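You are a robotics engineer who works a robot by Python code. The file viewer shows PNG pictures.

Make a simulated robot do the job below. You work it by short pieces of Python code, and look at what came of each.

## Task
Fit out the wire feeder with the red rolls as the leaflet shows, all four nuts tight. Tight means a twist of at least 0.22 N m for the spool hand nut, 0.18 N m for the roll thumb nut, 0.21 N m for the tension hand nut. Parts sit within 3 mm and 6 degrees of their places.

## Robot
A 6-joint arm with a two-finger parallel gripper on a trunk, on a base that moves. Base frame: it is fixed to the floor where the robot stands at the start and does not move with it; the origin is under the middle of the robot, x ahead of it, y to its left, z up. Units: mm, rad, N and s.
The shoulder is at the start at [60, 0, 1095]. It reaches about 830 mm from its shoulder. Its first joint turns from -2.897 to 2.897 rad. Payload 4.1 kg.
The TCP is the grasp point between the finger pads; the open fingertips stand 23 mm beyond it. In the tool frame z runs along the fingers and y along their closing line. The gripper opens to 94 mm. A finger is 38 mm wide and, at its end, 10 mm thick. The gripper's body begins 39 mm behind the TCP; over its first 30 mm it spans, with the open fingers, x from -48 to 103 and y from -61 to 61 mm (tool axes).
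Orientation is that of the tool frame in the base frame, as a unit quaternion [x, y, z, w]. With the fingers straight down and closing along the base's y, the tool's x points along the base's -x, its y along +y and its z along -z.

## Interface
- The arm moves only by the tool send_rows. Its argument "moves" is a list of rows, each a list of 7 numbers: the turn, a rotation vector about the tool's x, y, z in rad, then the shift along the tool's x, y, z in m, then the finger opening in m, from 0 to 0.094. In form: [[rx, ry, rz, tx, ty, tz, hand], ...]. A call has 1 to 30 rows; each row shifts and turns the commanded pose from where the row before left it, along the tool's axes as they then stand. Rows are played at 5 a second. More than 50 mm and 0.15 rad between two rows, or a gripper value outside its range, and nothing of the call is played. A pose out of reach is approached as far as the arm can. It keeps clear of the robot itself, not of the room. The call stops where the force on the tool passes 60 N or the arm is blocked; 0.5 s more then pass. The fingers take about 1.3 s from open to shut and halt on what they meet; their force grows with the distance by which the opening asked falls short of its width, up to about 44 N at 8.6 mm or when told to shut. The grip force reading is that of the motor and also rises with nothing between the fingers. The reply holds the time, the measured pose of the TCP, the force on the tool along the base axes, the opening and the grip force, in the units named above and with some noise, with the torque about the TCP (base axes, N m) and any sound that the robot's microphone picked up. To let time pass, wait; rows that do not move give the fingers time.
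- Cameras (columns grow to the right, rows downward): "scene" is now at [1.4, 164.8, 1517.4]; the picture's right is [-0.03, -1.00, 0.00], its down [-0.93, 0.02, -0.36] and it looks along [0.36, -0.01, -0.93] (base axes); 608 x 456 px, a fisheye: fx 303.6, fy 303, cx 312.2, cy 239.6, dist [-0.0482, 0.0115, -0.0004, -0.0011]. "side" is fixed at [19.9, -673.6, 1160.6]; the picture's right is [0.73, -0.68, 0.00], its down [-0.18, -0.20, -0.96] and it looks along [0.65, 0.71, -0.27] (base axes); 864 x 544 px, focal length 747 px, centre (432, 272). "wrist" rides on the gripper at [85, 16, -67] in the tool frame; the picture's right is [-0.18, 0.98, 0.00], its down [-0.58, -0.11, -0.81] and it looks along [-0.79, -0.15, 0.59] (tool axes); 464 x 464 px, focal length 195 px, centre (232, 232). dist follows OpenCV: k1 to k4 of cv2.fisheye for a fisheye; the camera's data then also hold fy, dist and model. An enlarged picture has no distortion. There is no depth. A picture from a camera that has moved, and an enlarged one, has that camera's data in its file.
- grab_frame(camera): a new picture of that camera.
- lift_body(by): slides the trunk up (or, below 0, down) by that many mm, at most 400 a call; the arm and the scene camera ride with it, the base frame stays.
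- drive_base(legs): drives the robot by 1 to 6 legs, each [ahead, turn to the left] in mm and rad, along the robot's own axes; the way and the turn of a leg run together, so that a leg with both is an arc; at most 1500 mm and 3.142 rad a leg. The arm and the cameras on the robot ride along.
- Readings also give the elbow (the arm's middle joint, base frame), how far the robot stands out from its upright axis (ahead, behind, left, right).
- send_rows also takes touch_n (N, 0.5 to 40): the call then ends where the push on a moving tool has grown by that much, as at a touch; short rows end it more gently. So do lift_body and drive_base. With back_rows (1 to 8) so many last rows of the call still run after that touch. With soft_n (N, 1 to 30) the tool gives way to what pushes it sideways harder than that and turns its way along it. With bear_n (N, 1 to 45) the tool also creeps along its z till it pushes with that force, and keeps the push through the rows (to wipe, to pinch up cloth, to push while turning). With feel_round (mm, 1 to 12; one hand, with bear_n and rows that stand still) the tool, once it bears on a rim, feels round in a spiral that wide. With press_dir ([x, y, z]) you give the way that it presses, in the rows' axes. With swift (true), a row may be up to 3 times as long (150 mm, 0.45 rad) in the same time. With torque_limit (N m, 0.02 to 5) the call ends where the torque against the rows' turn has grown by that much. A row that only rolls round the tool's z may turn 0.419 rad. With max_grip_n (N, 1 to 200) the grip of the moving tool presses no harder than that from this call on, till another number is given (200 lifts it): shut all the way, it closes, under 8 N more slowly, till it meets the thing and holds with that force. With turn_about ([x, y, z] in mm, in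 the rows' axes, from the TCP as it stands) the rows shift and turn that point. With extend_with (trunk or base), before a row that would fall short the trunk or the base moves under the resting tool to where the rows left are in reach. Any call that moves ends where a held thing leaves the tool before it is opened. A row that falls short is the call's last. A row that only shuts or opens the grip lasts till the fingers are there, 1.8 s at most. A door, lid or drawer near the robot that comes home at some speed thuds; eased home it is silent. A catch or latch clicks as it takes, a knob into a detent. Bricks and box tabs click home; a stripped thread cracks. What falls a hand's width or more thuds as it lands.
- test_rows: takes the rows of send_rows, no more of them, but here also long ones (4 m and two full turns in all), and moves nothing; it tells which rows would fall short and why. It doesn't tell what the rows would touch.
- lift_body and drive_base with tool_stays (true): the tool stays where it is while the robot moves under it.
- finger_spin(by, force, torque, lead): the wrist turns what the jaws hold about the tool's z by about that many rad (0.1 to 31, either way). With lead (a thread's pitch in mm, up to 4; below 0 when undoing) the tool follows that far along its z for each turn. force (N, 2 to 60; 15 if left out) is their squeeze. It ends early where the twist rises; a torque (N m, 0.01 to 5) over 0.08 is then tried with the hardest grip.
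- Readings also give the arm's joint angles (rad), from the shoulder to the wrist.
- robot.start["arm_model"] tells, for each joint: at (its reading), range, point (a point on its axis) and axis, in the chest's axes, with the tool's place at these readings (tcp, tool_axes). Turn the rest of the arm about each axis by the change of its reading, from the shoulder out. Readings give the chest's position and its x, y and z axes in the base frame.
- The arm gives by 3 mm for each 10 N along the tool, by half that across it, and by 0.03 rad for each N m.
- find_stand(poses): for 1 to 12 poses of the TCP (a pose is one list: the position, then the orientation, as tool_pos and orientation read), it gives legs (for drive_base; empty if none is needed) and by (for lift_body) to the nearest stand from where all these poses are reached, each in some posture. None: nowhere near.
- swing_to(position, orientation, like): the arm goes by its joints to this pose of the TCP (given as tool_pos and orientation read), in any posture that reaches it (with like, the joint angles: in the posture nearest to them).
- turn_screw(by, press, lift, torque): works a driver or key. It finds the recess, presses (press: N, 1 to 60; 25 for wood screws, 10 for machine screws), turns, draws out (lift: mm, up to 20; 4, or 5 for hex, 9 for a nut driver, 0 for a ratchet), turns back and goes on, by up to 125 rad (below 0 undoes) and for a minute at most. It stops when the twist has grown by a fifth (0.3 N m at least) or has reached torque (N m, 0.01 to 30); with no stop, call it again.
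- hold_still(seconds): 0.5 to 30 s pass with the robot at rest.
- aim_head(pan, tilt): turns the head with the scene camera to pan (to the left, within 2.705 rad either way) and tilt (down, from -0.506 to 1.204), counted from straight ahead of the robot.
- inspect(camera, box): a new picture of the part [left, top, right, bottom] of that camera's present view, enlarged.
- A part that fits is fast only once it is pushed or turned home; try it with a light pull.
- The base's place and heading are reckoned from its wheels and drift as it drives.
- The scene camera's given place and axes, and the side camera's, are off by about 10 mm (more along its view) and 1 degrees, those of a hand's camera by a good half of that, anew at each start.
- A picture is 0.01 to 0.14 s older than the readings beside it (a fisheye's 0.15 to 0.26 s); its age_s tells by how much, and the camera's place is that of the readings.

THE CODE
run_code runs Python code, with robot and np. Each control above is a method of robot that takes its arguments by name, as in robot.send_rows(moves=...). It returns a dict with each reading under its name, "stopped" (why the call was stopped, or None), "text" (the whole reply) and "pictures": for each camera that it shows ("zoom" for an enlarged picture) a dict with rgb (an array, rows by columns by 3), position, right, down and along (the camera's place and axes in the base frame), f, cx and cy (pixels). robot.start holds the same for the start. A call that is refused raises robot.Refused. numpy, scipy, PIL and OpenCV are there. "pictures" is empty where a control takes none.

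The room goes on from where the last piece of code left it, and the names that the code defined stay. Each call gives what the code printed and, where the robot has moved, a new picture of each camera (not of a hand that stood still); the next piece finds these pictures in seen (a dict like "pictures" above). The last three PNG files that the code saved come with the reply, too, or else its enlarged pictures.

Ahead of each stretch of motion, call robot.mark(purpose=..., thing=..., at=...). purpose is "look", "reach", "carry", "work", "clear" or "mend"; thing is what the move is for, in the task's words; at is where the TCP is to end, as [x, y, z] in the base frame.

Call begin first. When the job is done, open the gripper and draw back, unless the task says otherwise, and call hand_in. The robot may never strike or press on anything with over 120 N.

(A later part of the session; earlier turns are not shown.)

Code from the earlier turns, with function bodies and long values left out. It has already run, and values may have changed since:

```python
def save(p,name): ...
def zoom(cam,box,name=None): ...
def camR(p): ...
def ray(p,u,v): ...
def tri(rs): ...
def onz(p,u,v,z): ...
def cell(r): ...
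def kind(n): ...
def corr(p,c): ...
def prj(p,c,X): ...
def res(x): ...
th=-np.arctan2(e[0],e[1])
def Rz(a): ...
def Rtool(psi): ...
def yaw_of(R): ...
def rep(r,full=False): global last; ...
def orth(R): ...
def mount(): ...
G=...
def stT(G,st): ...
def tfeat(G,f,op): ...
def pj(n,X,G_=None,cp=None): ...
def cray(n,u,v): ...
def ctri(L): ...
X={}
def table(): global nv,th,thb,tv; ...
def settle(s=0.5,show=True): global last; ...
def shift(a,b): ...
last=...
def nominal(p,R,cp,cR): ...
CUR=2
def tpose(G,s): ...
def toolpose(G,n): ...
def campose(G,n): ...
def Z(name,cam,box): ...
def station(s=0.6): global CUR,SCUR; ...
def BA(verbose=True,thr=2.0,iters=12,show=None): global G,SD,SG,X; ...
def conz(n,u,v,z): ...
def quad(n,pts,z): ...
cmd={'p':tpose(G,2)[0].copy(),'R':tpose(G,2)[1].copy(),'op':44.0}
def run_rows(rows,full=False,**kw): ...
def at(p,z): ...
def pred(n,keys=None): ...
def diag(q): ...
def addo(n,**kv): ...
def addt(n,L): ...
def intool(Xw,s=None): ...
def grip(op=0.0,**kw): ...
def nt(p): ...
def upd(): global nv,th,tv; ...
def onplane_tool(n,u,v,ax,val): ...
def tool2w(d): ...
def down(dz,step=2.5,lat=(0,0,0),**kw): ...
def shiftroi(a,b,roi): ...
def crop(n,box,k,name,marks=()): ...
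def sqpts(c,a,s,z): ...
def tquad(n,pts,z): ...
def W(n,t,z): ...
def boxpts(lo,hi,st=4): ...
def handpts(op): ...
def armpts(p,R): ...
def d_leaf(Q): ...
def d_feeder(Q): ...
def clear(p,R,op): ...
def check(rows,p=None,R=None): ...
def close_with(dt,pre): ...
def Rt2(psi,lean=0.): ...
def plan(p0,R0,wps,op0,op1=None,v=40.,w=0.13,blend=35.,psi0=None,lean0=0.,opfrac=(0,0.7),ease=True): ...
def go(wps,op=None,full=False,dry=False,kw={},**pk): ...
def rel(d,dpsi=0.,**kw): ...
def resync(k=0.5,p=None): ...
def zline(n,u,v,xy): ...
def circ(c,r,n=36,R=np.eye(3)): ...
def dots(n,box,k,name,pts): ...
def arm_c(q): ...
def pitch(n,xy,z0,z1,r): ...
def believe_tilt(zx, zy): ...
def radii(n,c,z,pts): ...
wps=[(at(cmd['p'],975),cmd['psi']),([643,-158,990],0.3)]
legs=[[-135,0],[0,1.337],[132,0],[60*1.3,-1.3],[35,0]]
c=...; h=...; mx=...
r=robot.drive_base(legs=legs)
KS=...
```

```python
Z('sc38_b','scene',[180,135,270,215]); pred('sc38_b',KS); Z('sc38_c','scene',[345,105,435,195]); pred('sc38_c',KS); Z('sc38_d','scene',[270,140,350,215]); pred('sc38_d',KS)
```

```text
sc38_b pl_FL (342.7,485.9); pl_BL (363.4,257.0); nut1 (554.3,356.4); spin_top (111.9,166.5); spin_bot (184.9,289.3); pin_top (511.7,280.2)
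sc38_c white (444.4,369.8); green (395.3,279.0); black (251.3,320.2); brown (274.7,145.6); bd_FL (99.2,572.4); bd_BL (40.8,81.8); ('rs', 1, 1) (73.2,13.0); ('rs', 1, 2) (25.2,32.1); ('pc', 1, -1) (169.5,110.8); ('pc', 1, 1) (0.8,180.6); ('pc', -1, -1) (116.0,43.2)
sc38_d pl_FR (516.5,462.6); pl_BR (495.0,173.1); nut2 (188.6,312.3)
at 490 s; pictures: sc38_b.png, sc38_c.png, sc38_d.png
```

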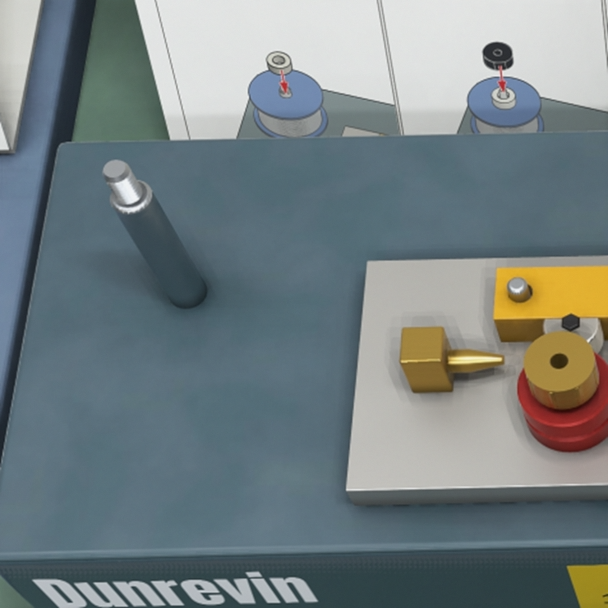

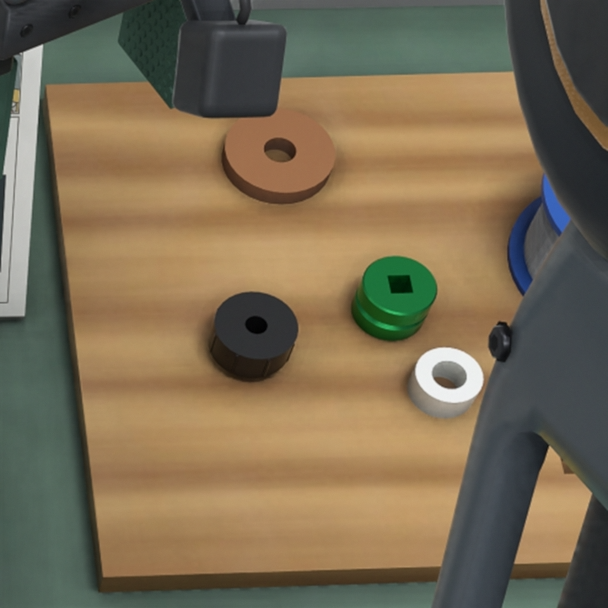

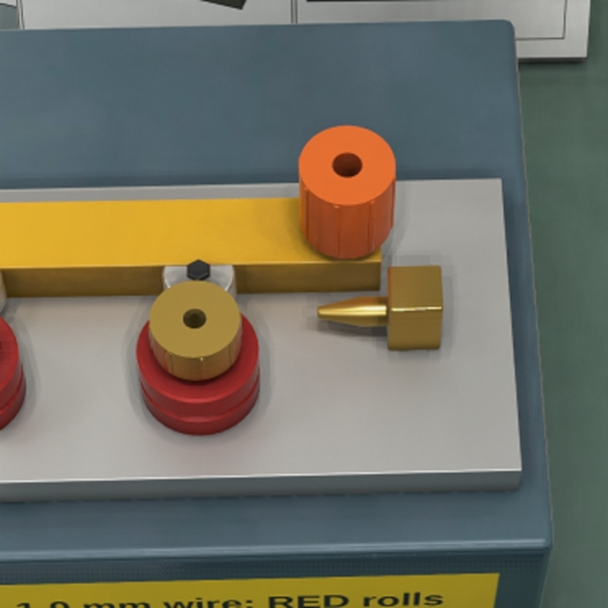

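```python
addo('sc38_b',spin_top=(115.5,170),pl_FL=(346.5,490.5),pl_BL=(367.5,261.5),nut1=(559,361.3),pin_top=(516.5,285))
addo('sc38_c',white=(449.3,374.3),green=(400.3,284),black=(256.3,325),brown=(280,150),bd_FL=(103,577.5),bd_BL=(46,85.5))
addo('sc38_d',pl_FR=(521.5,469.5),pl_BR=(501,179),nut2=(194.3,318.5))
addo('wr38_a',white=(53,78.5),green=(140,217.7),black=(285.5,213),brown=(275.5,375),bd_BL=(434,450))
addt('si38_a',[(('rs',1,2),208,194.5),(('rs',1,1),273.5,199.5),(('rs',1,-1),437,212),(('rs',1,-2),507,217.5),(('led',),584.5,92),(('fs',1,-1),580.5,281),(('fs',-1,-1),617.5,270.5)])
BA(show=['T38','st2','S2'],thr=2.8); upd()
Rs,ts=stT(G,2); SHO=Rs@(np.array([171.9,35.5,0])+60*np.array([0.9924,-0.1231,0]))+ts; print('shoulder',nt(SHO),nt(X['spin_top']))
resync(0.5)
pw=at(X['brown'],773.8+2.6+23); psiW=0.33
wps=[(W(760,10,930),psiW),(at(pw,870),psiW),(at(pw,818),psiW)]
go(wps,op=72,dry=True,v=36,blend=40);
```

```text
it 4 rms 0.5664029753355204 348
st2 [3.0343, 0.2485, 0.002] +- [0.554, 0.6425, 0.0008]
S2 [-0.0196, 0.13, 0.0185, 0.0001, -0.0, 0.0001] +- [0.4404, 0.4422, 0.3287, 0.0004, 0.0004, 0.0005]
T38 [0.045, -0.2543, 0.07, -0.0008, -0.0009, -0.0002] +- [0.5241, 0.5299, 0.1919, 0.0009, 0.0009, 0.001]
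cam in tool [ 80.51  18.25 -60.67]
('spin_top', 'sc2_f1') [-0.7, -1.9] 3.1
('bd_FL', 'sc_b1') [1.9, -0.2] 3.1
th -0.1202 tool [654.47  34.89 991.12] psi 0.3345 zax [ 0.0008 -0.0005] cmd [ 643. -158.  990.] 0.3000
shoulder [229.04  56.38   0.  ] [593.18 469.13 920.32]
11 {'body': (60.4, 6), 'box': (60.1, 5), 'cam': (137.6, 10), 'fing': (49.2, 5), 'flange': (87.4, 6), 'joint': (92.1, 7), 'link': (76.8, 6)}
every row is in reach
at 490 s; pictures: scene, wrist, side
```

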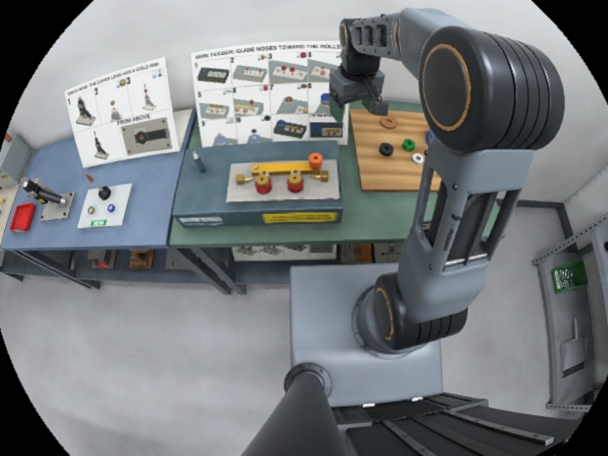

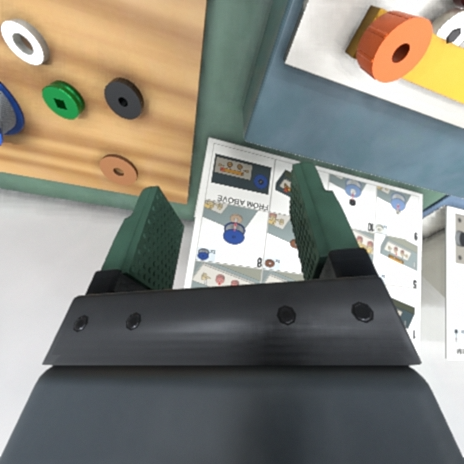

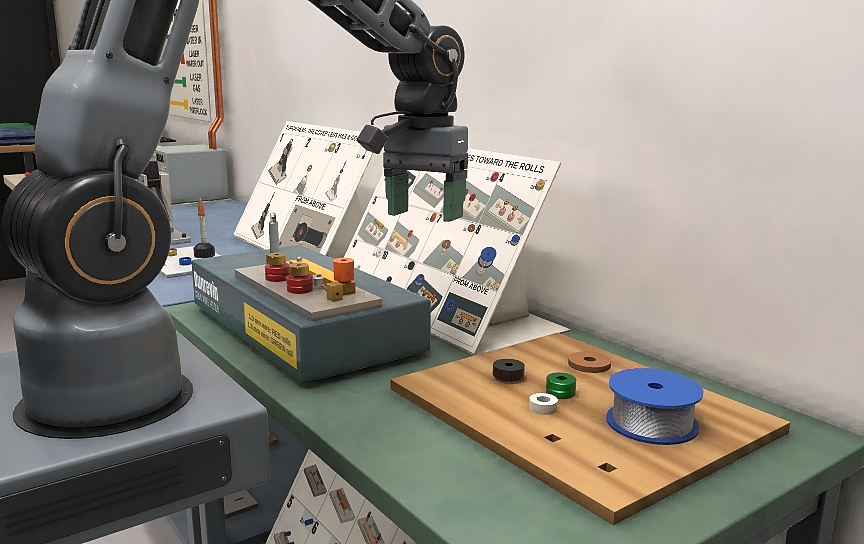

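```python
wps[-1]=(at(pw,804),psiW)
go(wps,op=70,v=36,blend=40)
station()
Z('wr39_c','wrist',[160,135,300,275]); pred('wr39_c',KS); Z('si39_a','side',[510,265,670,385]); pred('si39_a',['brown'])
```

```text
t 492.2 pos [795.7, -135.9, 804.2] psi 0.3336 zax [-0.0003, 0.002] F [0.7, 0.1, 0.2] T [0.01, -0.03, 0.02] op 69.7 0.2 stopped None
t 492.8 pos [795.7, -135.9, 804.0] psi 0.3336 zax [-0.0003, 0.002] F [-0.2, 0.3, -0.1] T [0.01, 0.03, 0.02] op 69.7 0.1 stopped None
station 39 [ 796.79 -135.53  804.51] psi 0.3328 [ 0.0004 -0.0001] chest [171.9, 35.5, 1010.3]
wr39_c brown (232.4,215.1)
si39_a brown (430.7,426.1); ('rs', 1, -2) (563.8,244.3); ('rs', 1, -1) (500.3,234.1); ('rs', 1, 1) (350.1,210.0); ('rs', 1, 2) (290.1,200.4); ('fs', 1, -1) (612.4,286.4); ('fs', -1, -1) (629.3,265.7); ('pc', 1, -1) (538.6,472.5); ('pc', 1, 1) (297.0,426.3); ('pc', -1, -1) (571.8,428.8); ('pc', -1, 1) (336.7,385.4); ('led',) (622.3,137.7)
at 493 s; pictures: scene, wrist, side, wr39_c.png, si39_a.png
```

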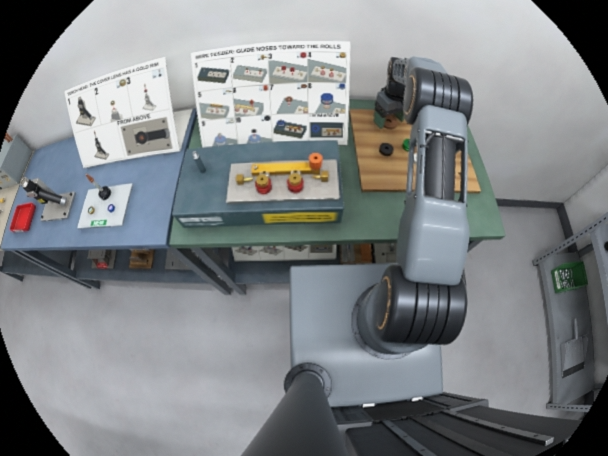

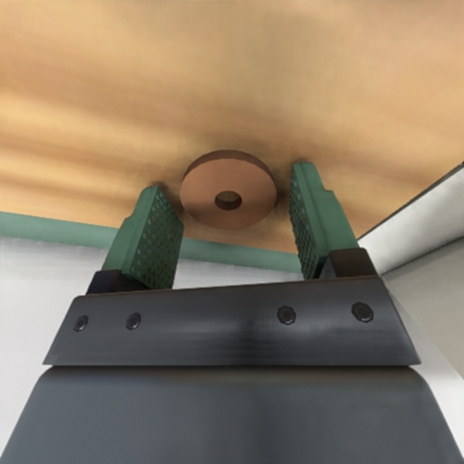

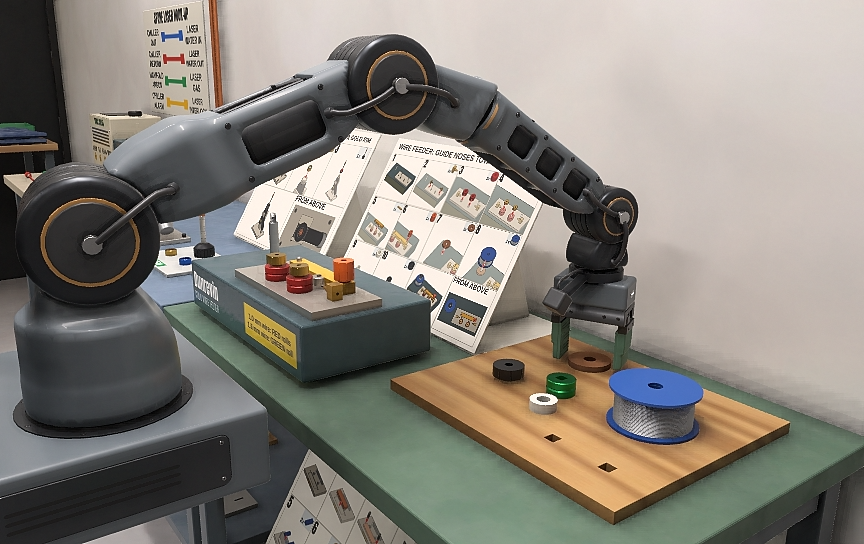

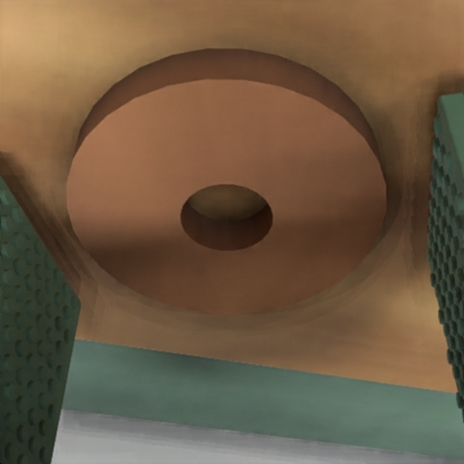

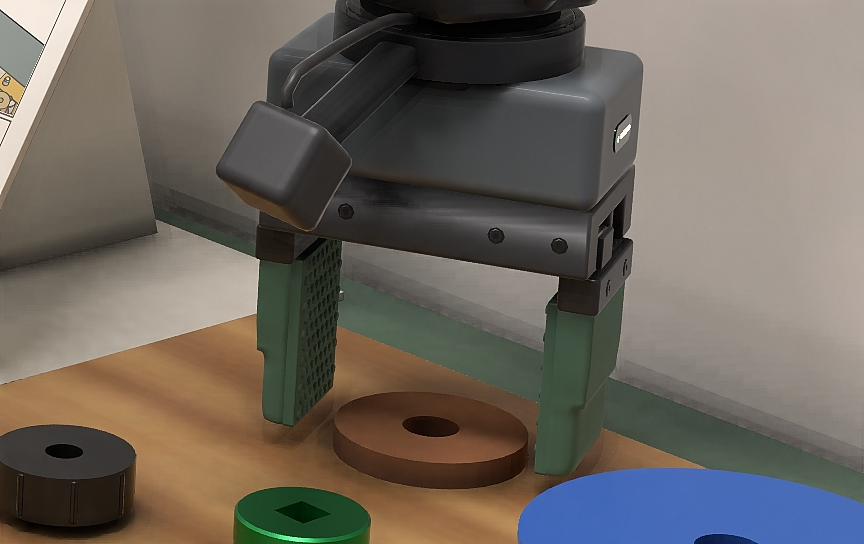

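```python
def fitc(Q):
    Q=np.array(Q); A=np.c_[2*Q[:,:2],np.ones(len(Q))]; s=np.linalg.lstsq(A,(Q[:,:2]**2).sum(1),rcond=None)[0]; r=np.sqrt(s[2]+s[:2]@s[:2]); return np.r_[s[:2],Q[:,2].mean()],r
addt('si39_a',[(('rs',1,1),346,211.5),(('rs',1,-1),495.5,235.5),(('rs',1,-2),559,246),(('led',),617.5,139)])
addo('wr39_c',brown=(226.7,218.5))
BA(show=['T39'],thr=3.2); upd(); q=intool(X['brown']); print(q)
print(fitc([onplane_tool('wr39_c',u,v,2,q[2]) for u,v in [(66.5,192),(386,205),(226,79),(226,314)]]),fitc([onplane_tool('wr39_c',u,v,2,q[2]) for u,v in [(180.5,216),(273,218),(227,184),(226,250.5)]]))
p,R=tpose(G,CUR); dz=p[2]-(773.8+2.6+23)
r=run_rows([[0,0,0,q[0]/2000,q[1]/2000,dz/2000,0.066]]*2); cmd['p']=cmd['p']+cmd['R']@np.array([q[0],q[1],dz])
grip(0,max_grip_n=20)
station(); Z('wr40_c','wrist',[160,135,300,275]); Z('si40_a','side',[510,265,670,385]); pred('si40_a',['brown'])
```

```text
it 4 rms 0.5635473848580035 353
T39 [-0.3877, 0.6247, -0.4865, -0.0001, -0.0003, -0.0002] +- [0.4746, 0.4529, 0.2466, 0.0011, 0.0011, 0.0012]
cam in tool [ 80.52  18.25 -60.68]
th -0.1203 tool [ 799.24 -133.08  804.03] psi 0.3346 zax [ 0.0007 -0.0003] cmd [ 798.62 -133.53  804.  ] 0.3300
[ 0.7479 -0.2325 21.8505]
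(array([ 0.5521, -0.2455, 21.8505]), np.float64(27.891207718079155)) (array([ 0.6494, -0.2033, 21.8505]), np.float64(8.190645482841692))
t 493.7 pos [794.0, -134.5, 798.4] psi 0.3254 zax [-0.0006, 0.0039] F [-0.4, -0.3, 0.1] T [0.01, 0.02, -0.01] op 65.5 0.1 stopped None
t 495.0 pos [793.7, -135.8, 798.0] psi 0.3254 zax [-0.0006, 0.0039] F [0.1, -0.7, 0.7] T [0.0, 0.0, -0.01] op 55.1 16.0 stopped None
time: 495.0
tool_pos: [793.7, -135.8, 798.0]
orientation: [-0.162, 0.987, 0.002, 0.0]
wrist_force: [0.1, -0.7, 0.7]
mean force: [0.16, 0.03, -0.07]
ft_torque: [0.0, 0.0, -0.01]
opening: 55.1
grip_force: 16.0
joint angles: [0.157, 1.044, 0.0, 1.124, 0.0, 0.974, -0.607]
elbow: [506.5, -52.8, 1136.7]
joints allow a turn about the tool's z of: [3.491, -2.269]
trunk travel left (down, up): [-440.0, 150.0]
robot x, y, heading: [169.7, 34.0, -0.126]
stands out: [690.0, 259.0, 276.0, 268.0]
chest position: [171.9, 35.4, 1010.3]
chest axes: [[0.9923, -0.1236, 0.0], [0.1236, 0.9923, 0.0], [0.0, 0.0, 1.0]]
head pan, tilt: [-0.024, 1.201]
t 495.6 pos [793.8, -135.8, 798.1] psi 0.3254 zax [-0.0006, 0.0039] F [0.0, -0.3, -0.5] T [-0.02, -0.01, -0.02] op 55.1 17.5 stopped None
station 40 [ 794.89 -135.9   799.28] psi 0.3259 [0.0003 0.0021] chest [171.9, 35.5, 1010.3]
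si40_a brown (430.6,426.2); ('rs', 1, -2) (557.4,264.6); ('rs', 1, -1) (494.0,254.0); ('rs', 1, 1) (344.3,229.0); ('rs', 1, 2) (284.6,218.9); ('fs', 1, -1) (580.4,302.1); ('fs', -1, -1) (598.2,281.2); ('pc', 1, -1) (506.8,487.0); ('pc', 1, 1) (315.2,448.9); ('pc', -1, -1) (541.7,443.1); ('pc', -1, 1) (355.2,407.3); ('led',) (616.6,158.1)
at 496 s; pictures: scene, wrist, side, wr40_c.png, si40_a.png
```

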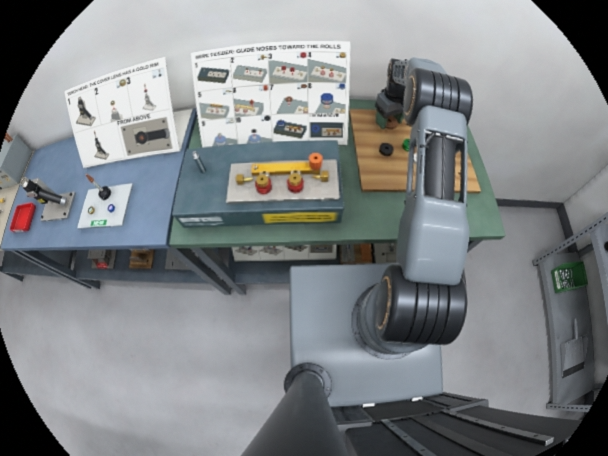

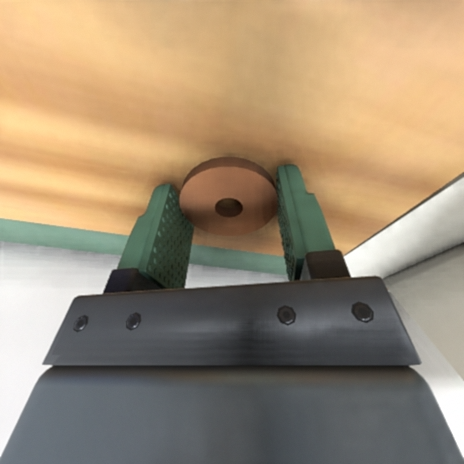

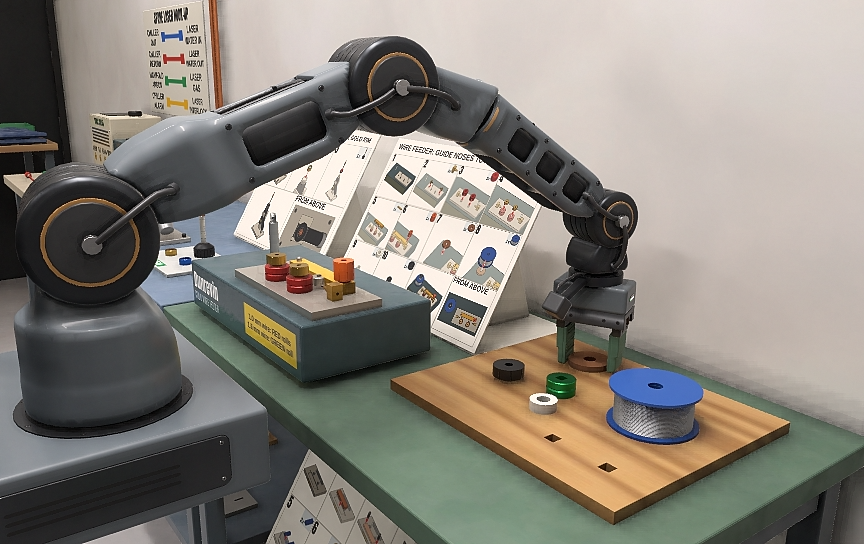

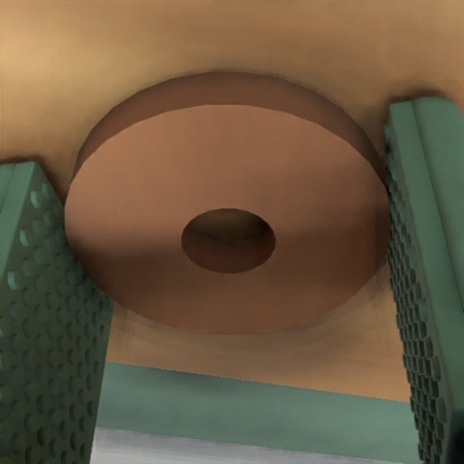

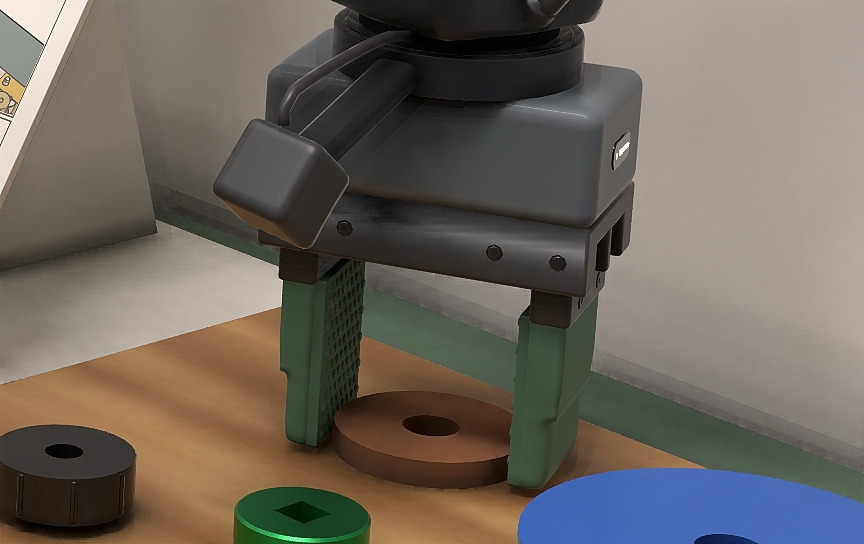

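```python
addt('si40_a',[(('rs',1,1),344.5,228),(('rs',1,-1),494,253),(('rs',1,-2),557.5,263.5)])
for z in (17.0,17.5): print(z,fitc([onplane_tool('wr40_c',u,v,2,z) for u,v in [(181,240),(275.5,241.5),(228,208),(228,273.5)]]),fitc([onplane_tool('wr40_c',u,v,2,z) for u,v in [(64.5,215),(390,226),(227,104),(227,334)]]))
psiS=1.05; tgt=at(X['spin_top'],950)
robot.mark(purpose='carry',thing='brown brake washer',at=list(at(tgt,884)))
wps=[(at(cmd['p'],870),cmd['psi']),(W(680,60,975),0.55),(at(tgt,978),psiS),(tgt,psiS)]
go(wps,dry=True,v=40,blend=30); go(wps,v=40,blend=30)
station()
Z('wr41_c','wrist',[160,110,300,250]); pred('wr41_c',KS); Z('si41_a','side',[205,150,349,270]); pred('si41_a',KS); Z('wr41_b','wrist',[60,0,400,300]); pred('wr41_b',KS)
```

```text
17.0 (array([-0.2814, -0.0496, 17.    ]), np.float64(8.229129329783216)) (array([-0.0808, -0.127 , 17.    ]), np.float64(27.786179580265845))
17.5 (array([-0.8014, -0.1674, 17.5   ]), np.float64(8.282098559724293)) (array([-0.5996, -0.2453, 17.5   ]), np.float64(27.965033560606678))
20 {'body': (64.4, 3), 'box': (63.9, 4), 'cam': (136.8, 0), 'fing': (74.1, 5), 'flange': (90.0, 3), 'joint': (94.2, 3), 'link': (80.7, 3)}
every row is in reach
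t 500.0 pos [642.6, 394.7, 951.1] psi 1.0490 zax [0.0017, 0.001] F [-0.2, 0.0, 0.3] T [-0.01, -0.03, 0.02] op 55.1 17.3 stopped None
t 500.6 pos [643.0, 394.3, 950.8] psi 1.0490 zax [0.0017, 0.001] F [-0.4, -0.1, 0.1] T [0.0, 0.0, -0.03] op 55.1 16.8 stopped None
station 41 [644.23 394.58 950.28] psi 1.0485 [0.0014 0.0011] chest [171.9, 35.6, 1010.3]
wr41_c spin_top (227.4,266.1); spin_bot (232.4,63.5)
si41_a pl_FL (240.2,540.7); pl_BL (525.8,497.0); nut1 (431.0,474.2); nut2 (531.4,521.4); spin_top (413.4,286.8); spin_bot (422.9,486.7); pin_top (532.7,486.8); ('rs', 1, -2) (519.1,77.1); ('rs', 1, -1) (467.8,78.1); ('rs', 1, 1) (341.5,80.7); ('rs', 1, 2) (289.0,81.8); ('pc', 1, -1) (494.7,273.8); ('pc', 1, 1) (332.3,279.2); ('pc', -1, -1) (489.5,255.0); ('pc', -1, 1) (331.6,260.1)
wr41_b pl_BL (117.0,41.9); spin_top (230.1,259.7); spin_bot (232.2,176.3)
at 501 s; pictures: scene, wrist, side, wr41_c.png, si41_a.png, wr41_b.png
```

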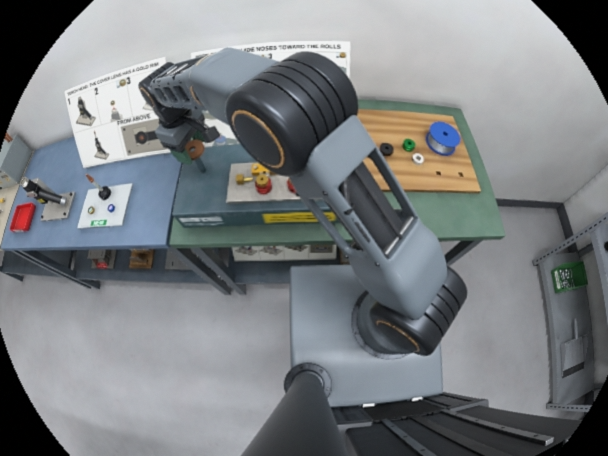

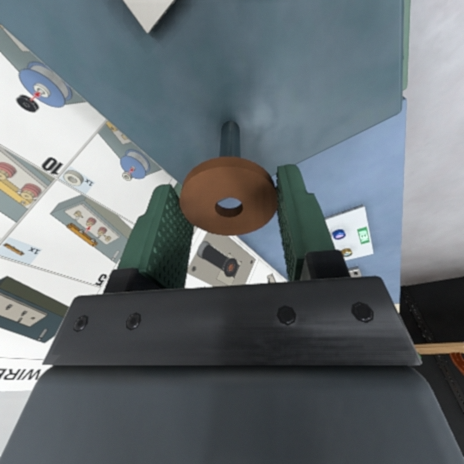

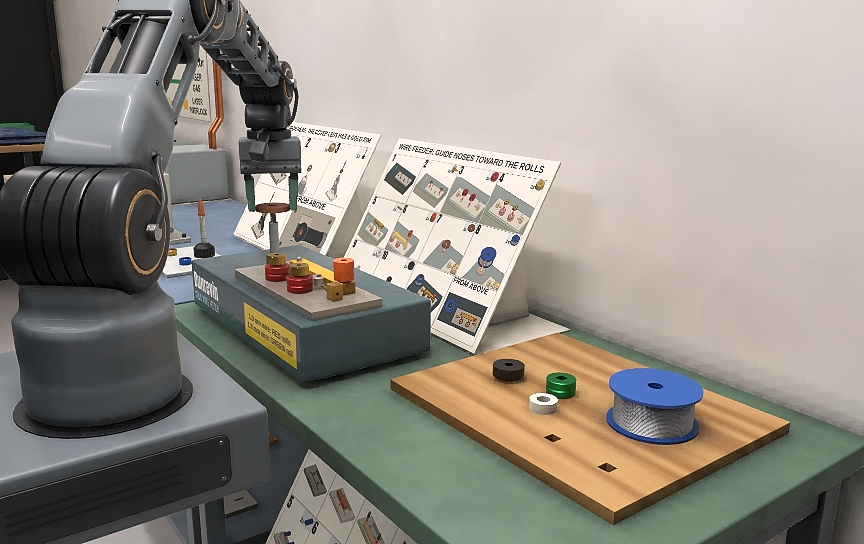

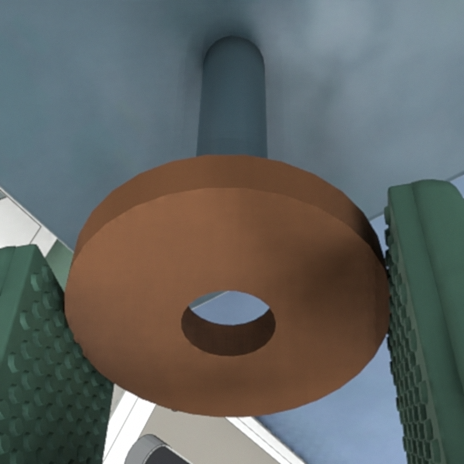

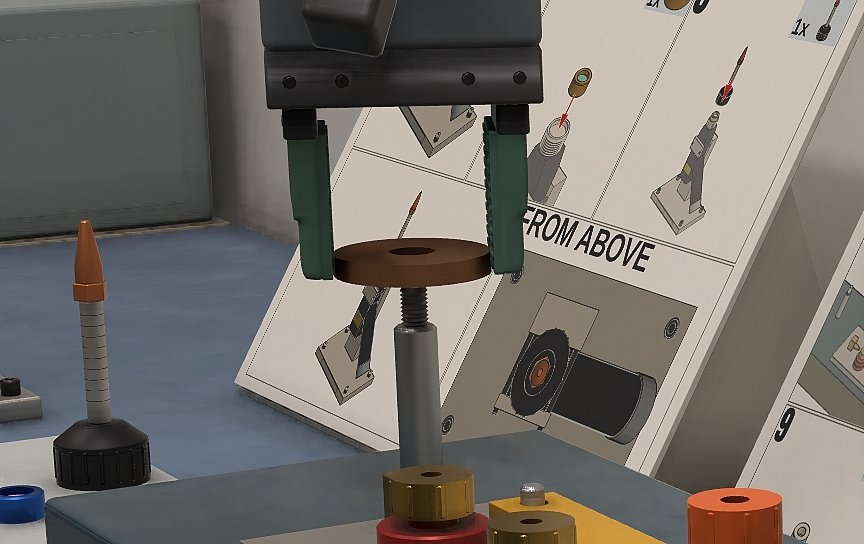

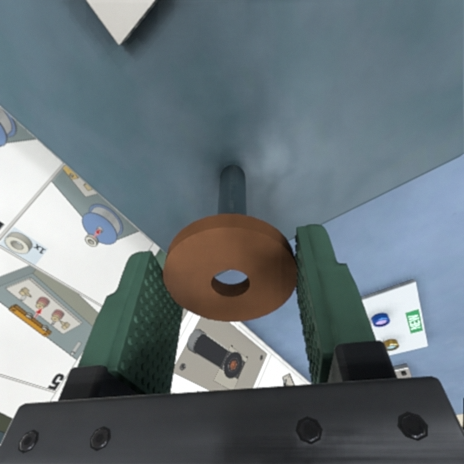

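```python
Z('sc41_a','scene',[160,115,235,190]); pred('sc41_a',KS); Z('wr41_d','wrist',[115,0,195,80]); pred('wr41_d',KS)
addt('si41_a',[(('rs',1,2),289.5,82),(('rs',1,1),342.5,81),(('rs',1,-1),468.5,78.5),(('rs',1,-2),519.5,77.5)])
addo('wr41_b',pl_BL=(119.5,44.5))
BA(show=['T41'],thr=3.2); upd(); print(intool(X['spin_top']),intool(at(X['spin_top'],906)))
p,R=tpose(G,CUR); cw=p+R@np.array([-0.2,-0.05,17.0])
dots('wr41_c',(160,10,310,170),4,'a.png',np.vstack([circ(at(X['spin_top'],845.6),7.75),circ(at(X['spin_top'],880),7.75)]))
print(pj('sc41_a',cw),pj('si41_a',cw))
```

```text
sc41_a pl_BL (577.9,428.4); spin_top (313.1,332.7); spin_bot (389.6,461.7); ('rs', 1, -2) (347.6,94.8); ('rs', 1, -1) (318.6,135.4); ('rs', 1, 1) (245.3,238.1); ('rs', 1, 2) (213.9,282.0); ('fs', 1, 1) (184.5,309.8); ('fs', -1, 1) (128.1,290.6); ('pc', 1, -1) (389.8,272.3); ('pc', 1, 1) (306.0,397.5); ('pc', -1, -1) (295.6,241.0); ('pc', -1, 1) (209.4,364.2)
wr41_d pl_BL (178.6,178.1)
it 4 rms 0.5591325737283122 361
T41 [-0.0923, -0.5862, -0.0035, -0.0004, -0.0002, 0.0001] +- [0.4386, 0.4192, 0.2322, 0.0011, 0.0011, 0.0012]
cam in tool [ 80.53  18.25 -60.7 ]
th -0.1202 tool [645.86 395.34 950.27] psi 1.0506 zax [0.0017 0.0007] cmd [645.2  394.62 950.  ] 1.0500
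[ 0.8975  0.266  29.9407] [ 0.9184  0.2815 44.2709]
[295.8538 305.8214] [412.5265 250.9592]
at 501 s; pictures: sc41_a.png, wr41_d.png, a.png
```

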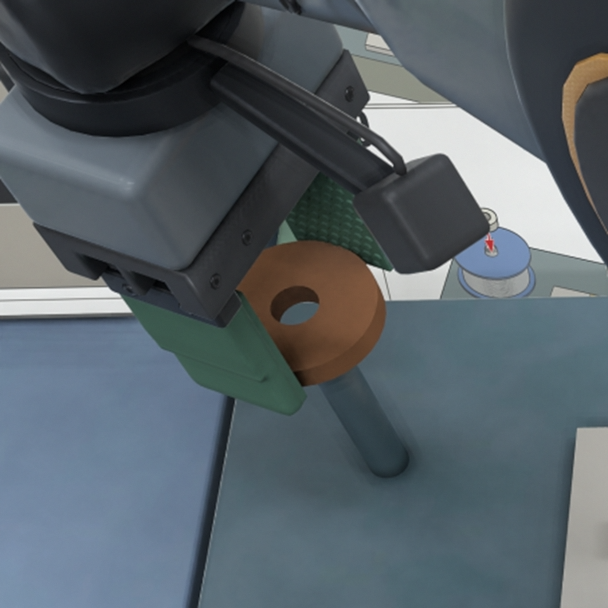

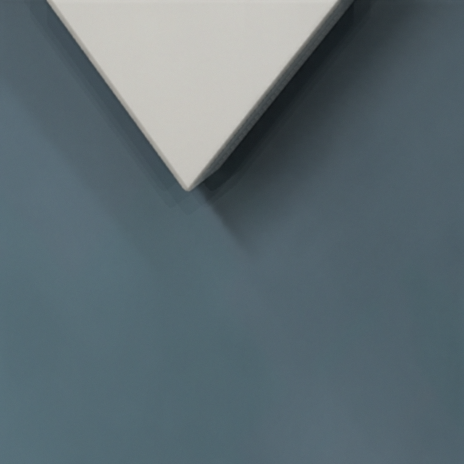

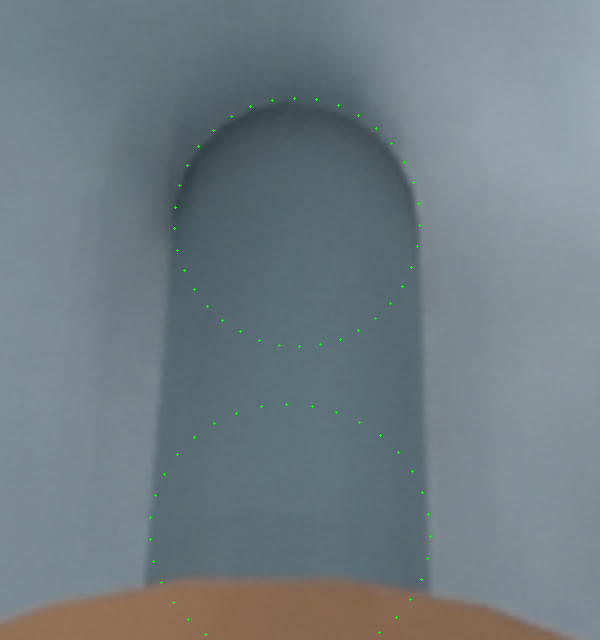

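```python
Z('siW9','side',[205,150,349,270]); Z('wrW9','wrist',[160,110,300,250]); Z('scW9','scene',[160,115,235,190])
print(last['tool_pos'],last['opening'])
```

```text
[643.0, 394.3, 950.8] 55.1
at 501 s; pictures: siW9.png, wrW9.png, scW9.png
```

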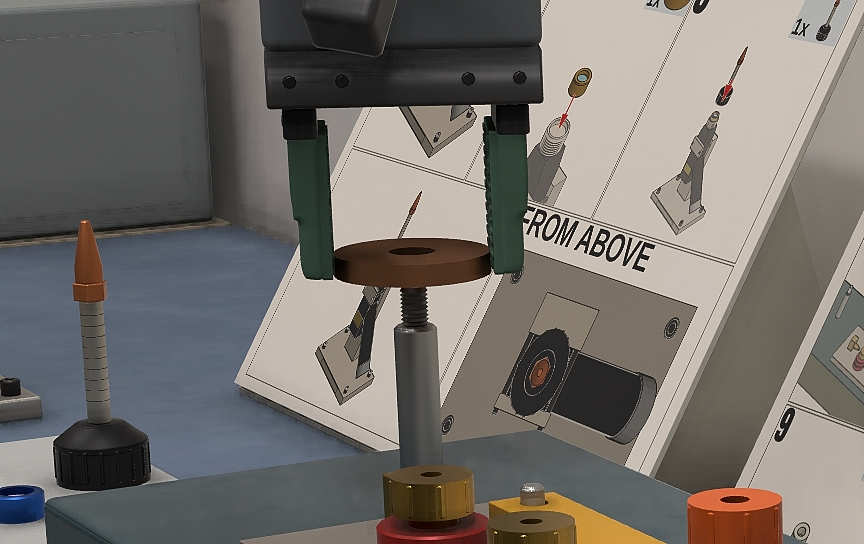

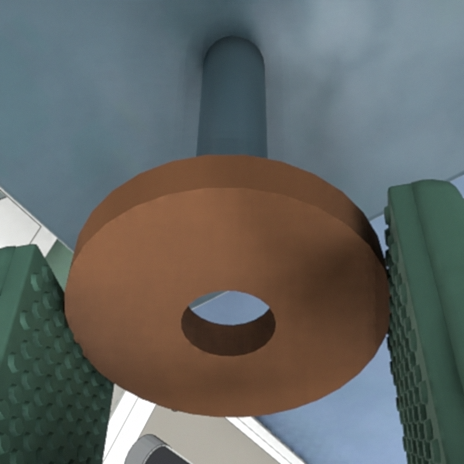

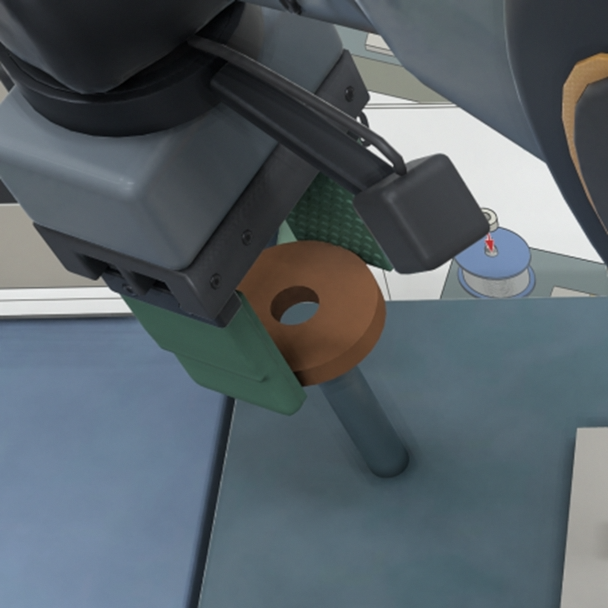

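```python
robot.mark(purpose='carry',thing='brown washer',at=[643,394,884])
d=tool2w([1.0,0.3,0]); d[2]=0
R=cmd['R']
rows=[]
for dz,f in [(3,.4),(4,.4),(4,.2),(3,0),(2,0),(1.5,0),(1.5,0),(1.5,0),(1.5,0),(2,0),(2,0),(2,0),(2,0)]:
    v=R.T@(np.array([0,0,-dz])+d*f)/1000; rows.append([0,0,0,*map(float,v),0.0])
tot=sum(r[5] for r in rows)*1000; print(tot)
r=run_rows(rows,touch_n=5)
if not r['stopped']: cmd['p']=cmd['p']+d+[0,0,-tot]
print(cmd['p'])
Z('siW10','side',[205,150,349,270]); Z('wrW10','wrist',[160,110,300,250])
```

```text
30.0
t 503.5 pos [642.0, 393.2, 919.5] psi 1.0490 zax [0.0017, 0.001] F [-0.1, -1.1, -0.6] T [-0.05, -0.01, 0.02] op 55.1 16.8 stopped None
time: 503.5
tool_pos: [642.0, 393.2, 919.5]
orientation: [-0.501, 0.866, 0.0, 0.001]
wrist_force: [-0.1, -1.1, -0.6]
ft_torque: [-0.05, -0.01, 0.02]
opening: 55.1
grip_force: 16.8
joint angles: [-0.85, 0.726, 0.0, 1.319, 0.0, 1.094, -0.323]
elbow: [405.3, 182.4, 1220.2]
joints allow a turn about the tool's z of: [3.316, -2.618]
trunk travel left (down, up): [-440.0, 150.0]
robot x, y, heading: [169.7, 34.0, -0.126]
stands out: [479.0, 259.0, 467.0, 268.0]
chest position: [171.9, 35.7, 1010.3]
chest axes: [[0.9923, -0.1236, 0.0], [0.1236, 0.9923, -0.0002], [0.0001, 0.0002, 1.0]]
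head pan, tilt: [-0.024, 1.201]
[644.4377 393.8968 920.    ]
at 504 s; pictures: scene, wrist, side, siW10.png, wrW10.png
```

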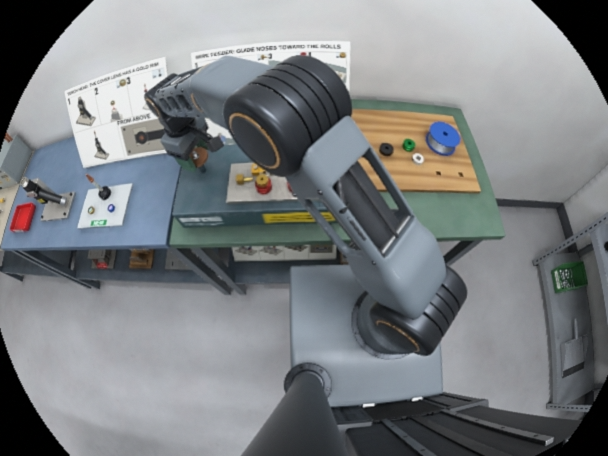

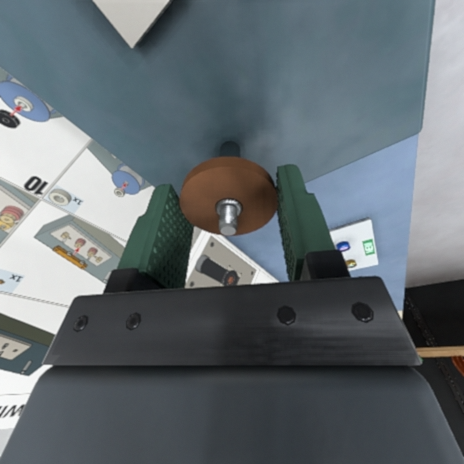

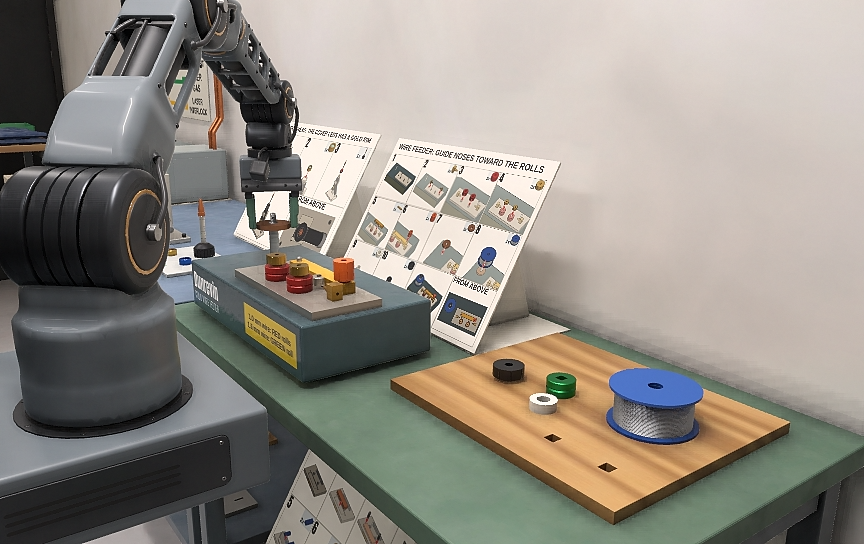

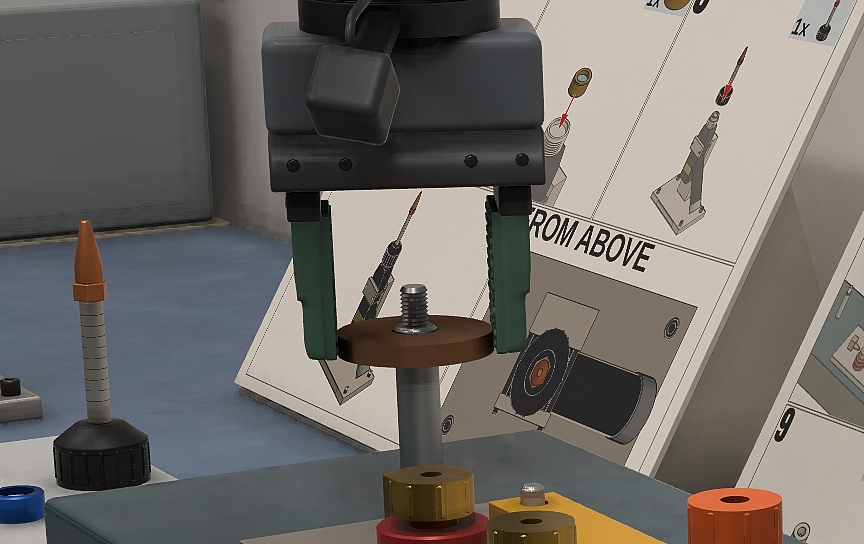

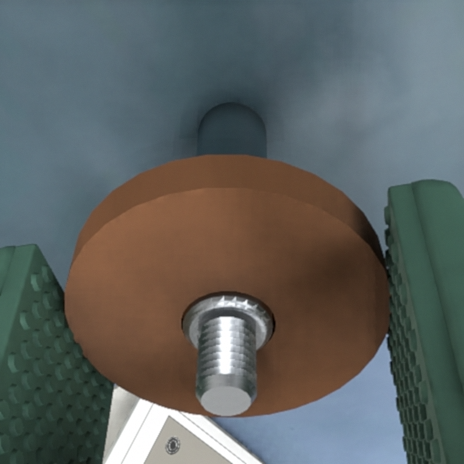

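```python
r=down(35.5,step=4.5,touch_n=5)
print(cmd['p'])
Z('siW11','side',[205,150,349,270]); Z('wrW11','wrist',[160,110,300,330])
```

```text
t 505.5 pos [642.0, 393.7, 883.5] psi 1.0490 zax [0.0, 0.0] F [1.0, 0.2, -0.5] T [-0.02, -0.01, -0.01] op 55.1 17.5 stopped None
time: 505.5
tool_pos: [642.0, 393.7, 883.5]
orientation: [-0.501, 0.866, 0.0, 0.0]
wrist_force: [1.0, 0.2, -0.5]
ft_torque: [-0.02, -0.01, -0.01]
opening: 55.1
grip_force: 17.5
joint angles: [-0.85, 0.777, 0.0, 1.346, 0.0, 1.019, -0.321]
elbow: [413.9, 188.9, 1208.4]
joints allow a turn about the tool's z of: [3.316, -2.618]
trunk travel left (down, up): [-440.0, 150.0]
robot x, y, heading: [169.7, 34.0, -0.126]
stands out: [478.0, 259.0, 469.0, 268.0]
chest position: [171.9, 35.6, 1010.3]
chest axes: [[0.9923, -0.1236, -0.0001], [0.1236, 0.9923, -0.0002], [0.0001, 0.0002, 1.0]]
head pan, tilt: [-0.024, 1.201]
[644.4377 393.8968 884.5   ]
at 506 s; pictures: scene, wrist, side, siW11.png, wrW11.png
```

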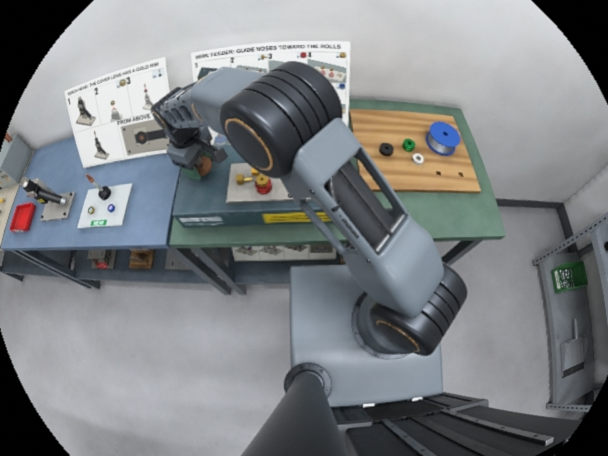

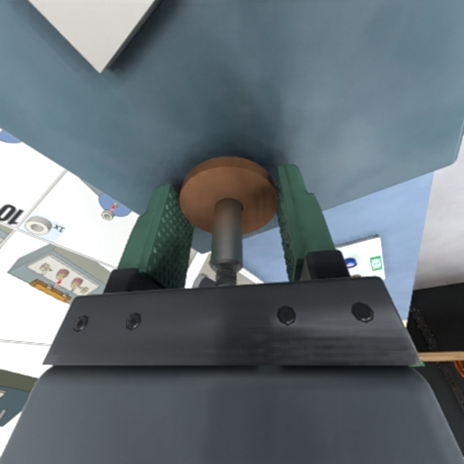

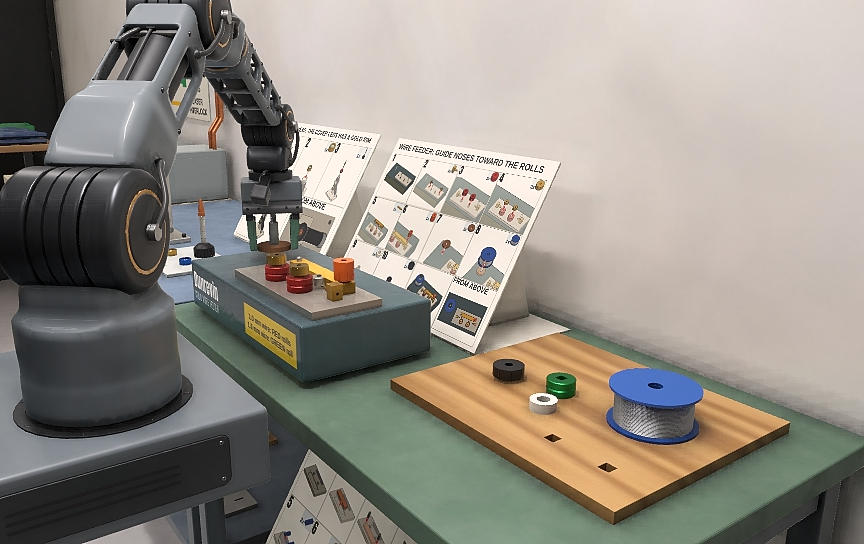

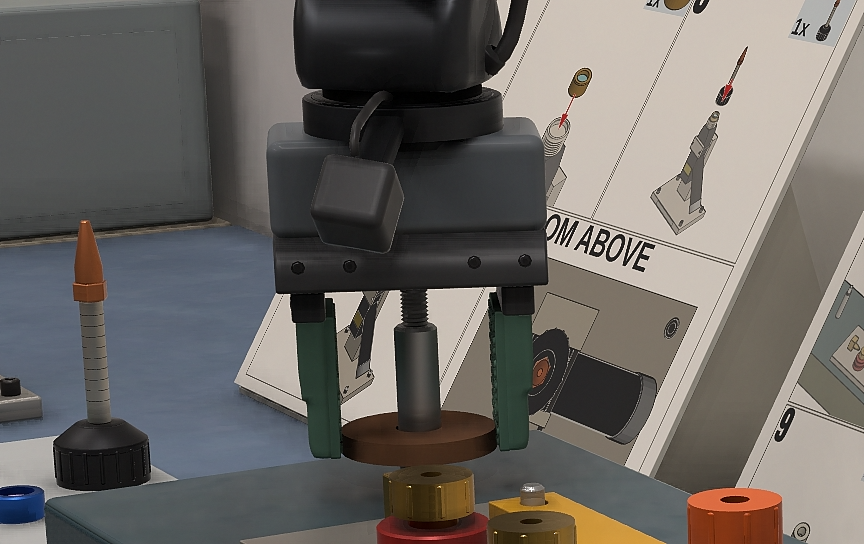

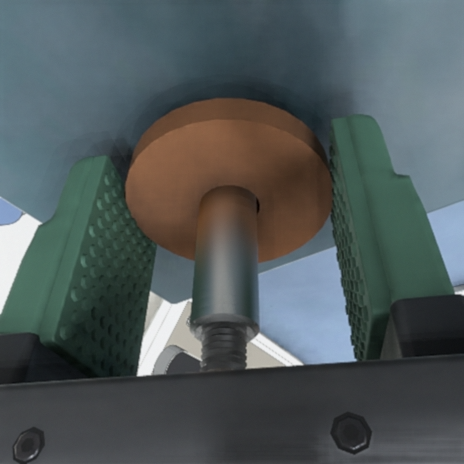

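```python
robot.mark(purpose='clear',thing='brown washer',at=[642,394,960])
R=cmd['R']
rows=[[0,0,0,0,0,0,0.066]]+[[0,0,0,*map(float,R.T@np.array([0,0,dz])/1000),op/1000] for dz,op in [(8,70),(18,76),(24,82),(18,88),(7.5,94)]]
r=run_rows(rows,max_grip_n=200); cmd['p']=cmd['p']+[0,0,75.5]; cmd['op']=94
station()
Z('siW12','side',[205,150,349,270]); Z('wrW12','wrist',[160,60,300,230]); Z('scW12','scene',[160,125,235,200])
```

```text
t 507.5 pos [642.1, 393.3, 961.9] psi 1.0490 zax [0.0035, 0.002] F [-0.3, 0.4, 0.0] T [-0.04, 0.02, 0.02] op 93.9 0.0 stopped None
time: 507.5
tool_pos: [642.1, 393.3, 961.9]
orientation: [-0.501, 0.866, 0.0, 0.002]
wrist_force: [-0.3, 0.4, 0.0]
ft_torque: [-0.04, 0.02, 0.02]
opening: 93.9
grip_force: 0.0
joint angles: [-0.85, 0.677, 0.0, 1.276, -0.002, 1.185, -0.323]
elbow: [399.4, 176.8, 1229.7]
joints allow a turn about the tool's z of: [3.316, -2.618]
trunk travel left (down, up): [-440.0, 150.0]
robot x, y, heading: [169.7, 34.0, -0.126]
stands out: [487.0, 259.0, 466.0, 268.0]
chest position: [171.9, 35.6, 1010.3]
chest axes: [[0.9923, -0.1236, 0.0], [0.1236, 0.9923, -0.0001], [0.0, 0.0001, 1.0]]
head pan, tilt: [-0.024, 1.201]
t 508.1 pos [642.1, 392.6, 960.7] psi 1.0490 zax [0.0017, 0.001] F [1.3, 0.2, -0.5] T [0.0, -0.02, -0.02] op 93.9 0.1 stopped None
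station 42 [643.01 393.14 960.55] psi 1.0476 [0.0027 0.0007] chest [171.9, 35.6, 1010.3]
at 508 s; pictures: scene, wrist, side, siW12.png, wrW12.png, scW12.png
```

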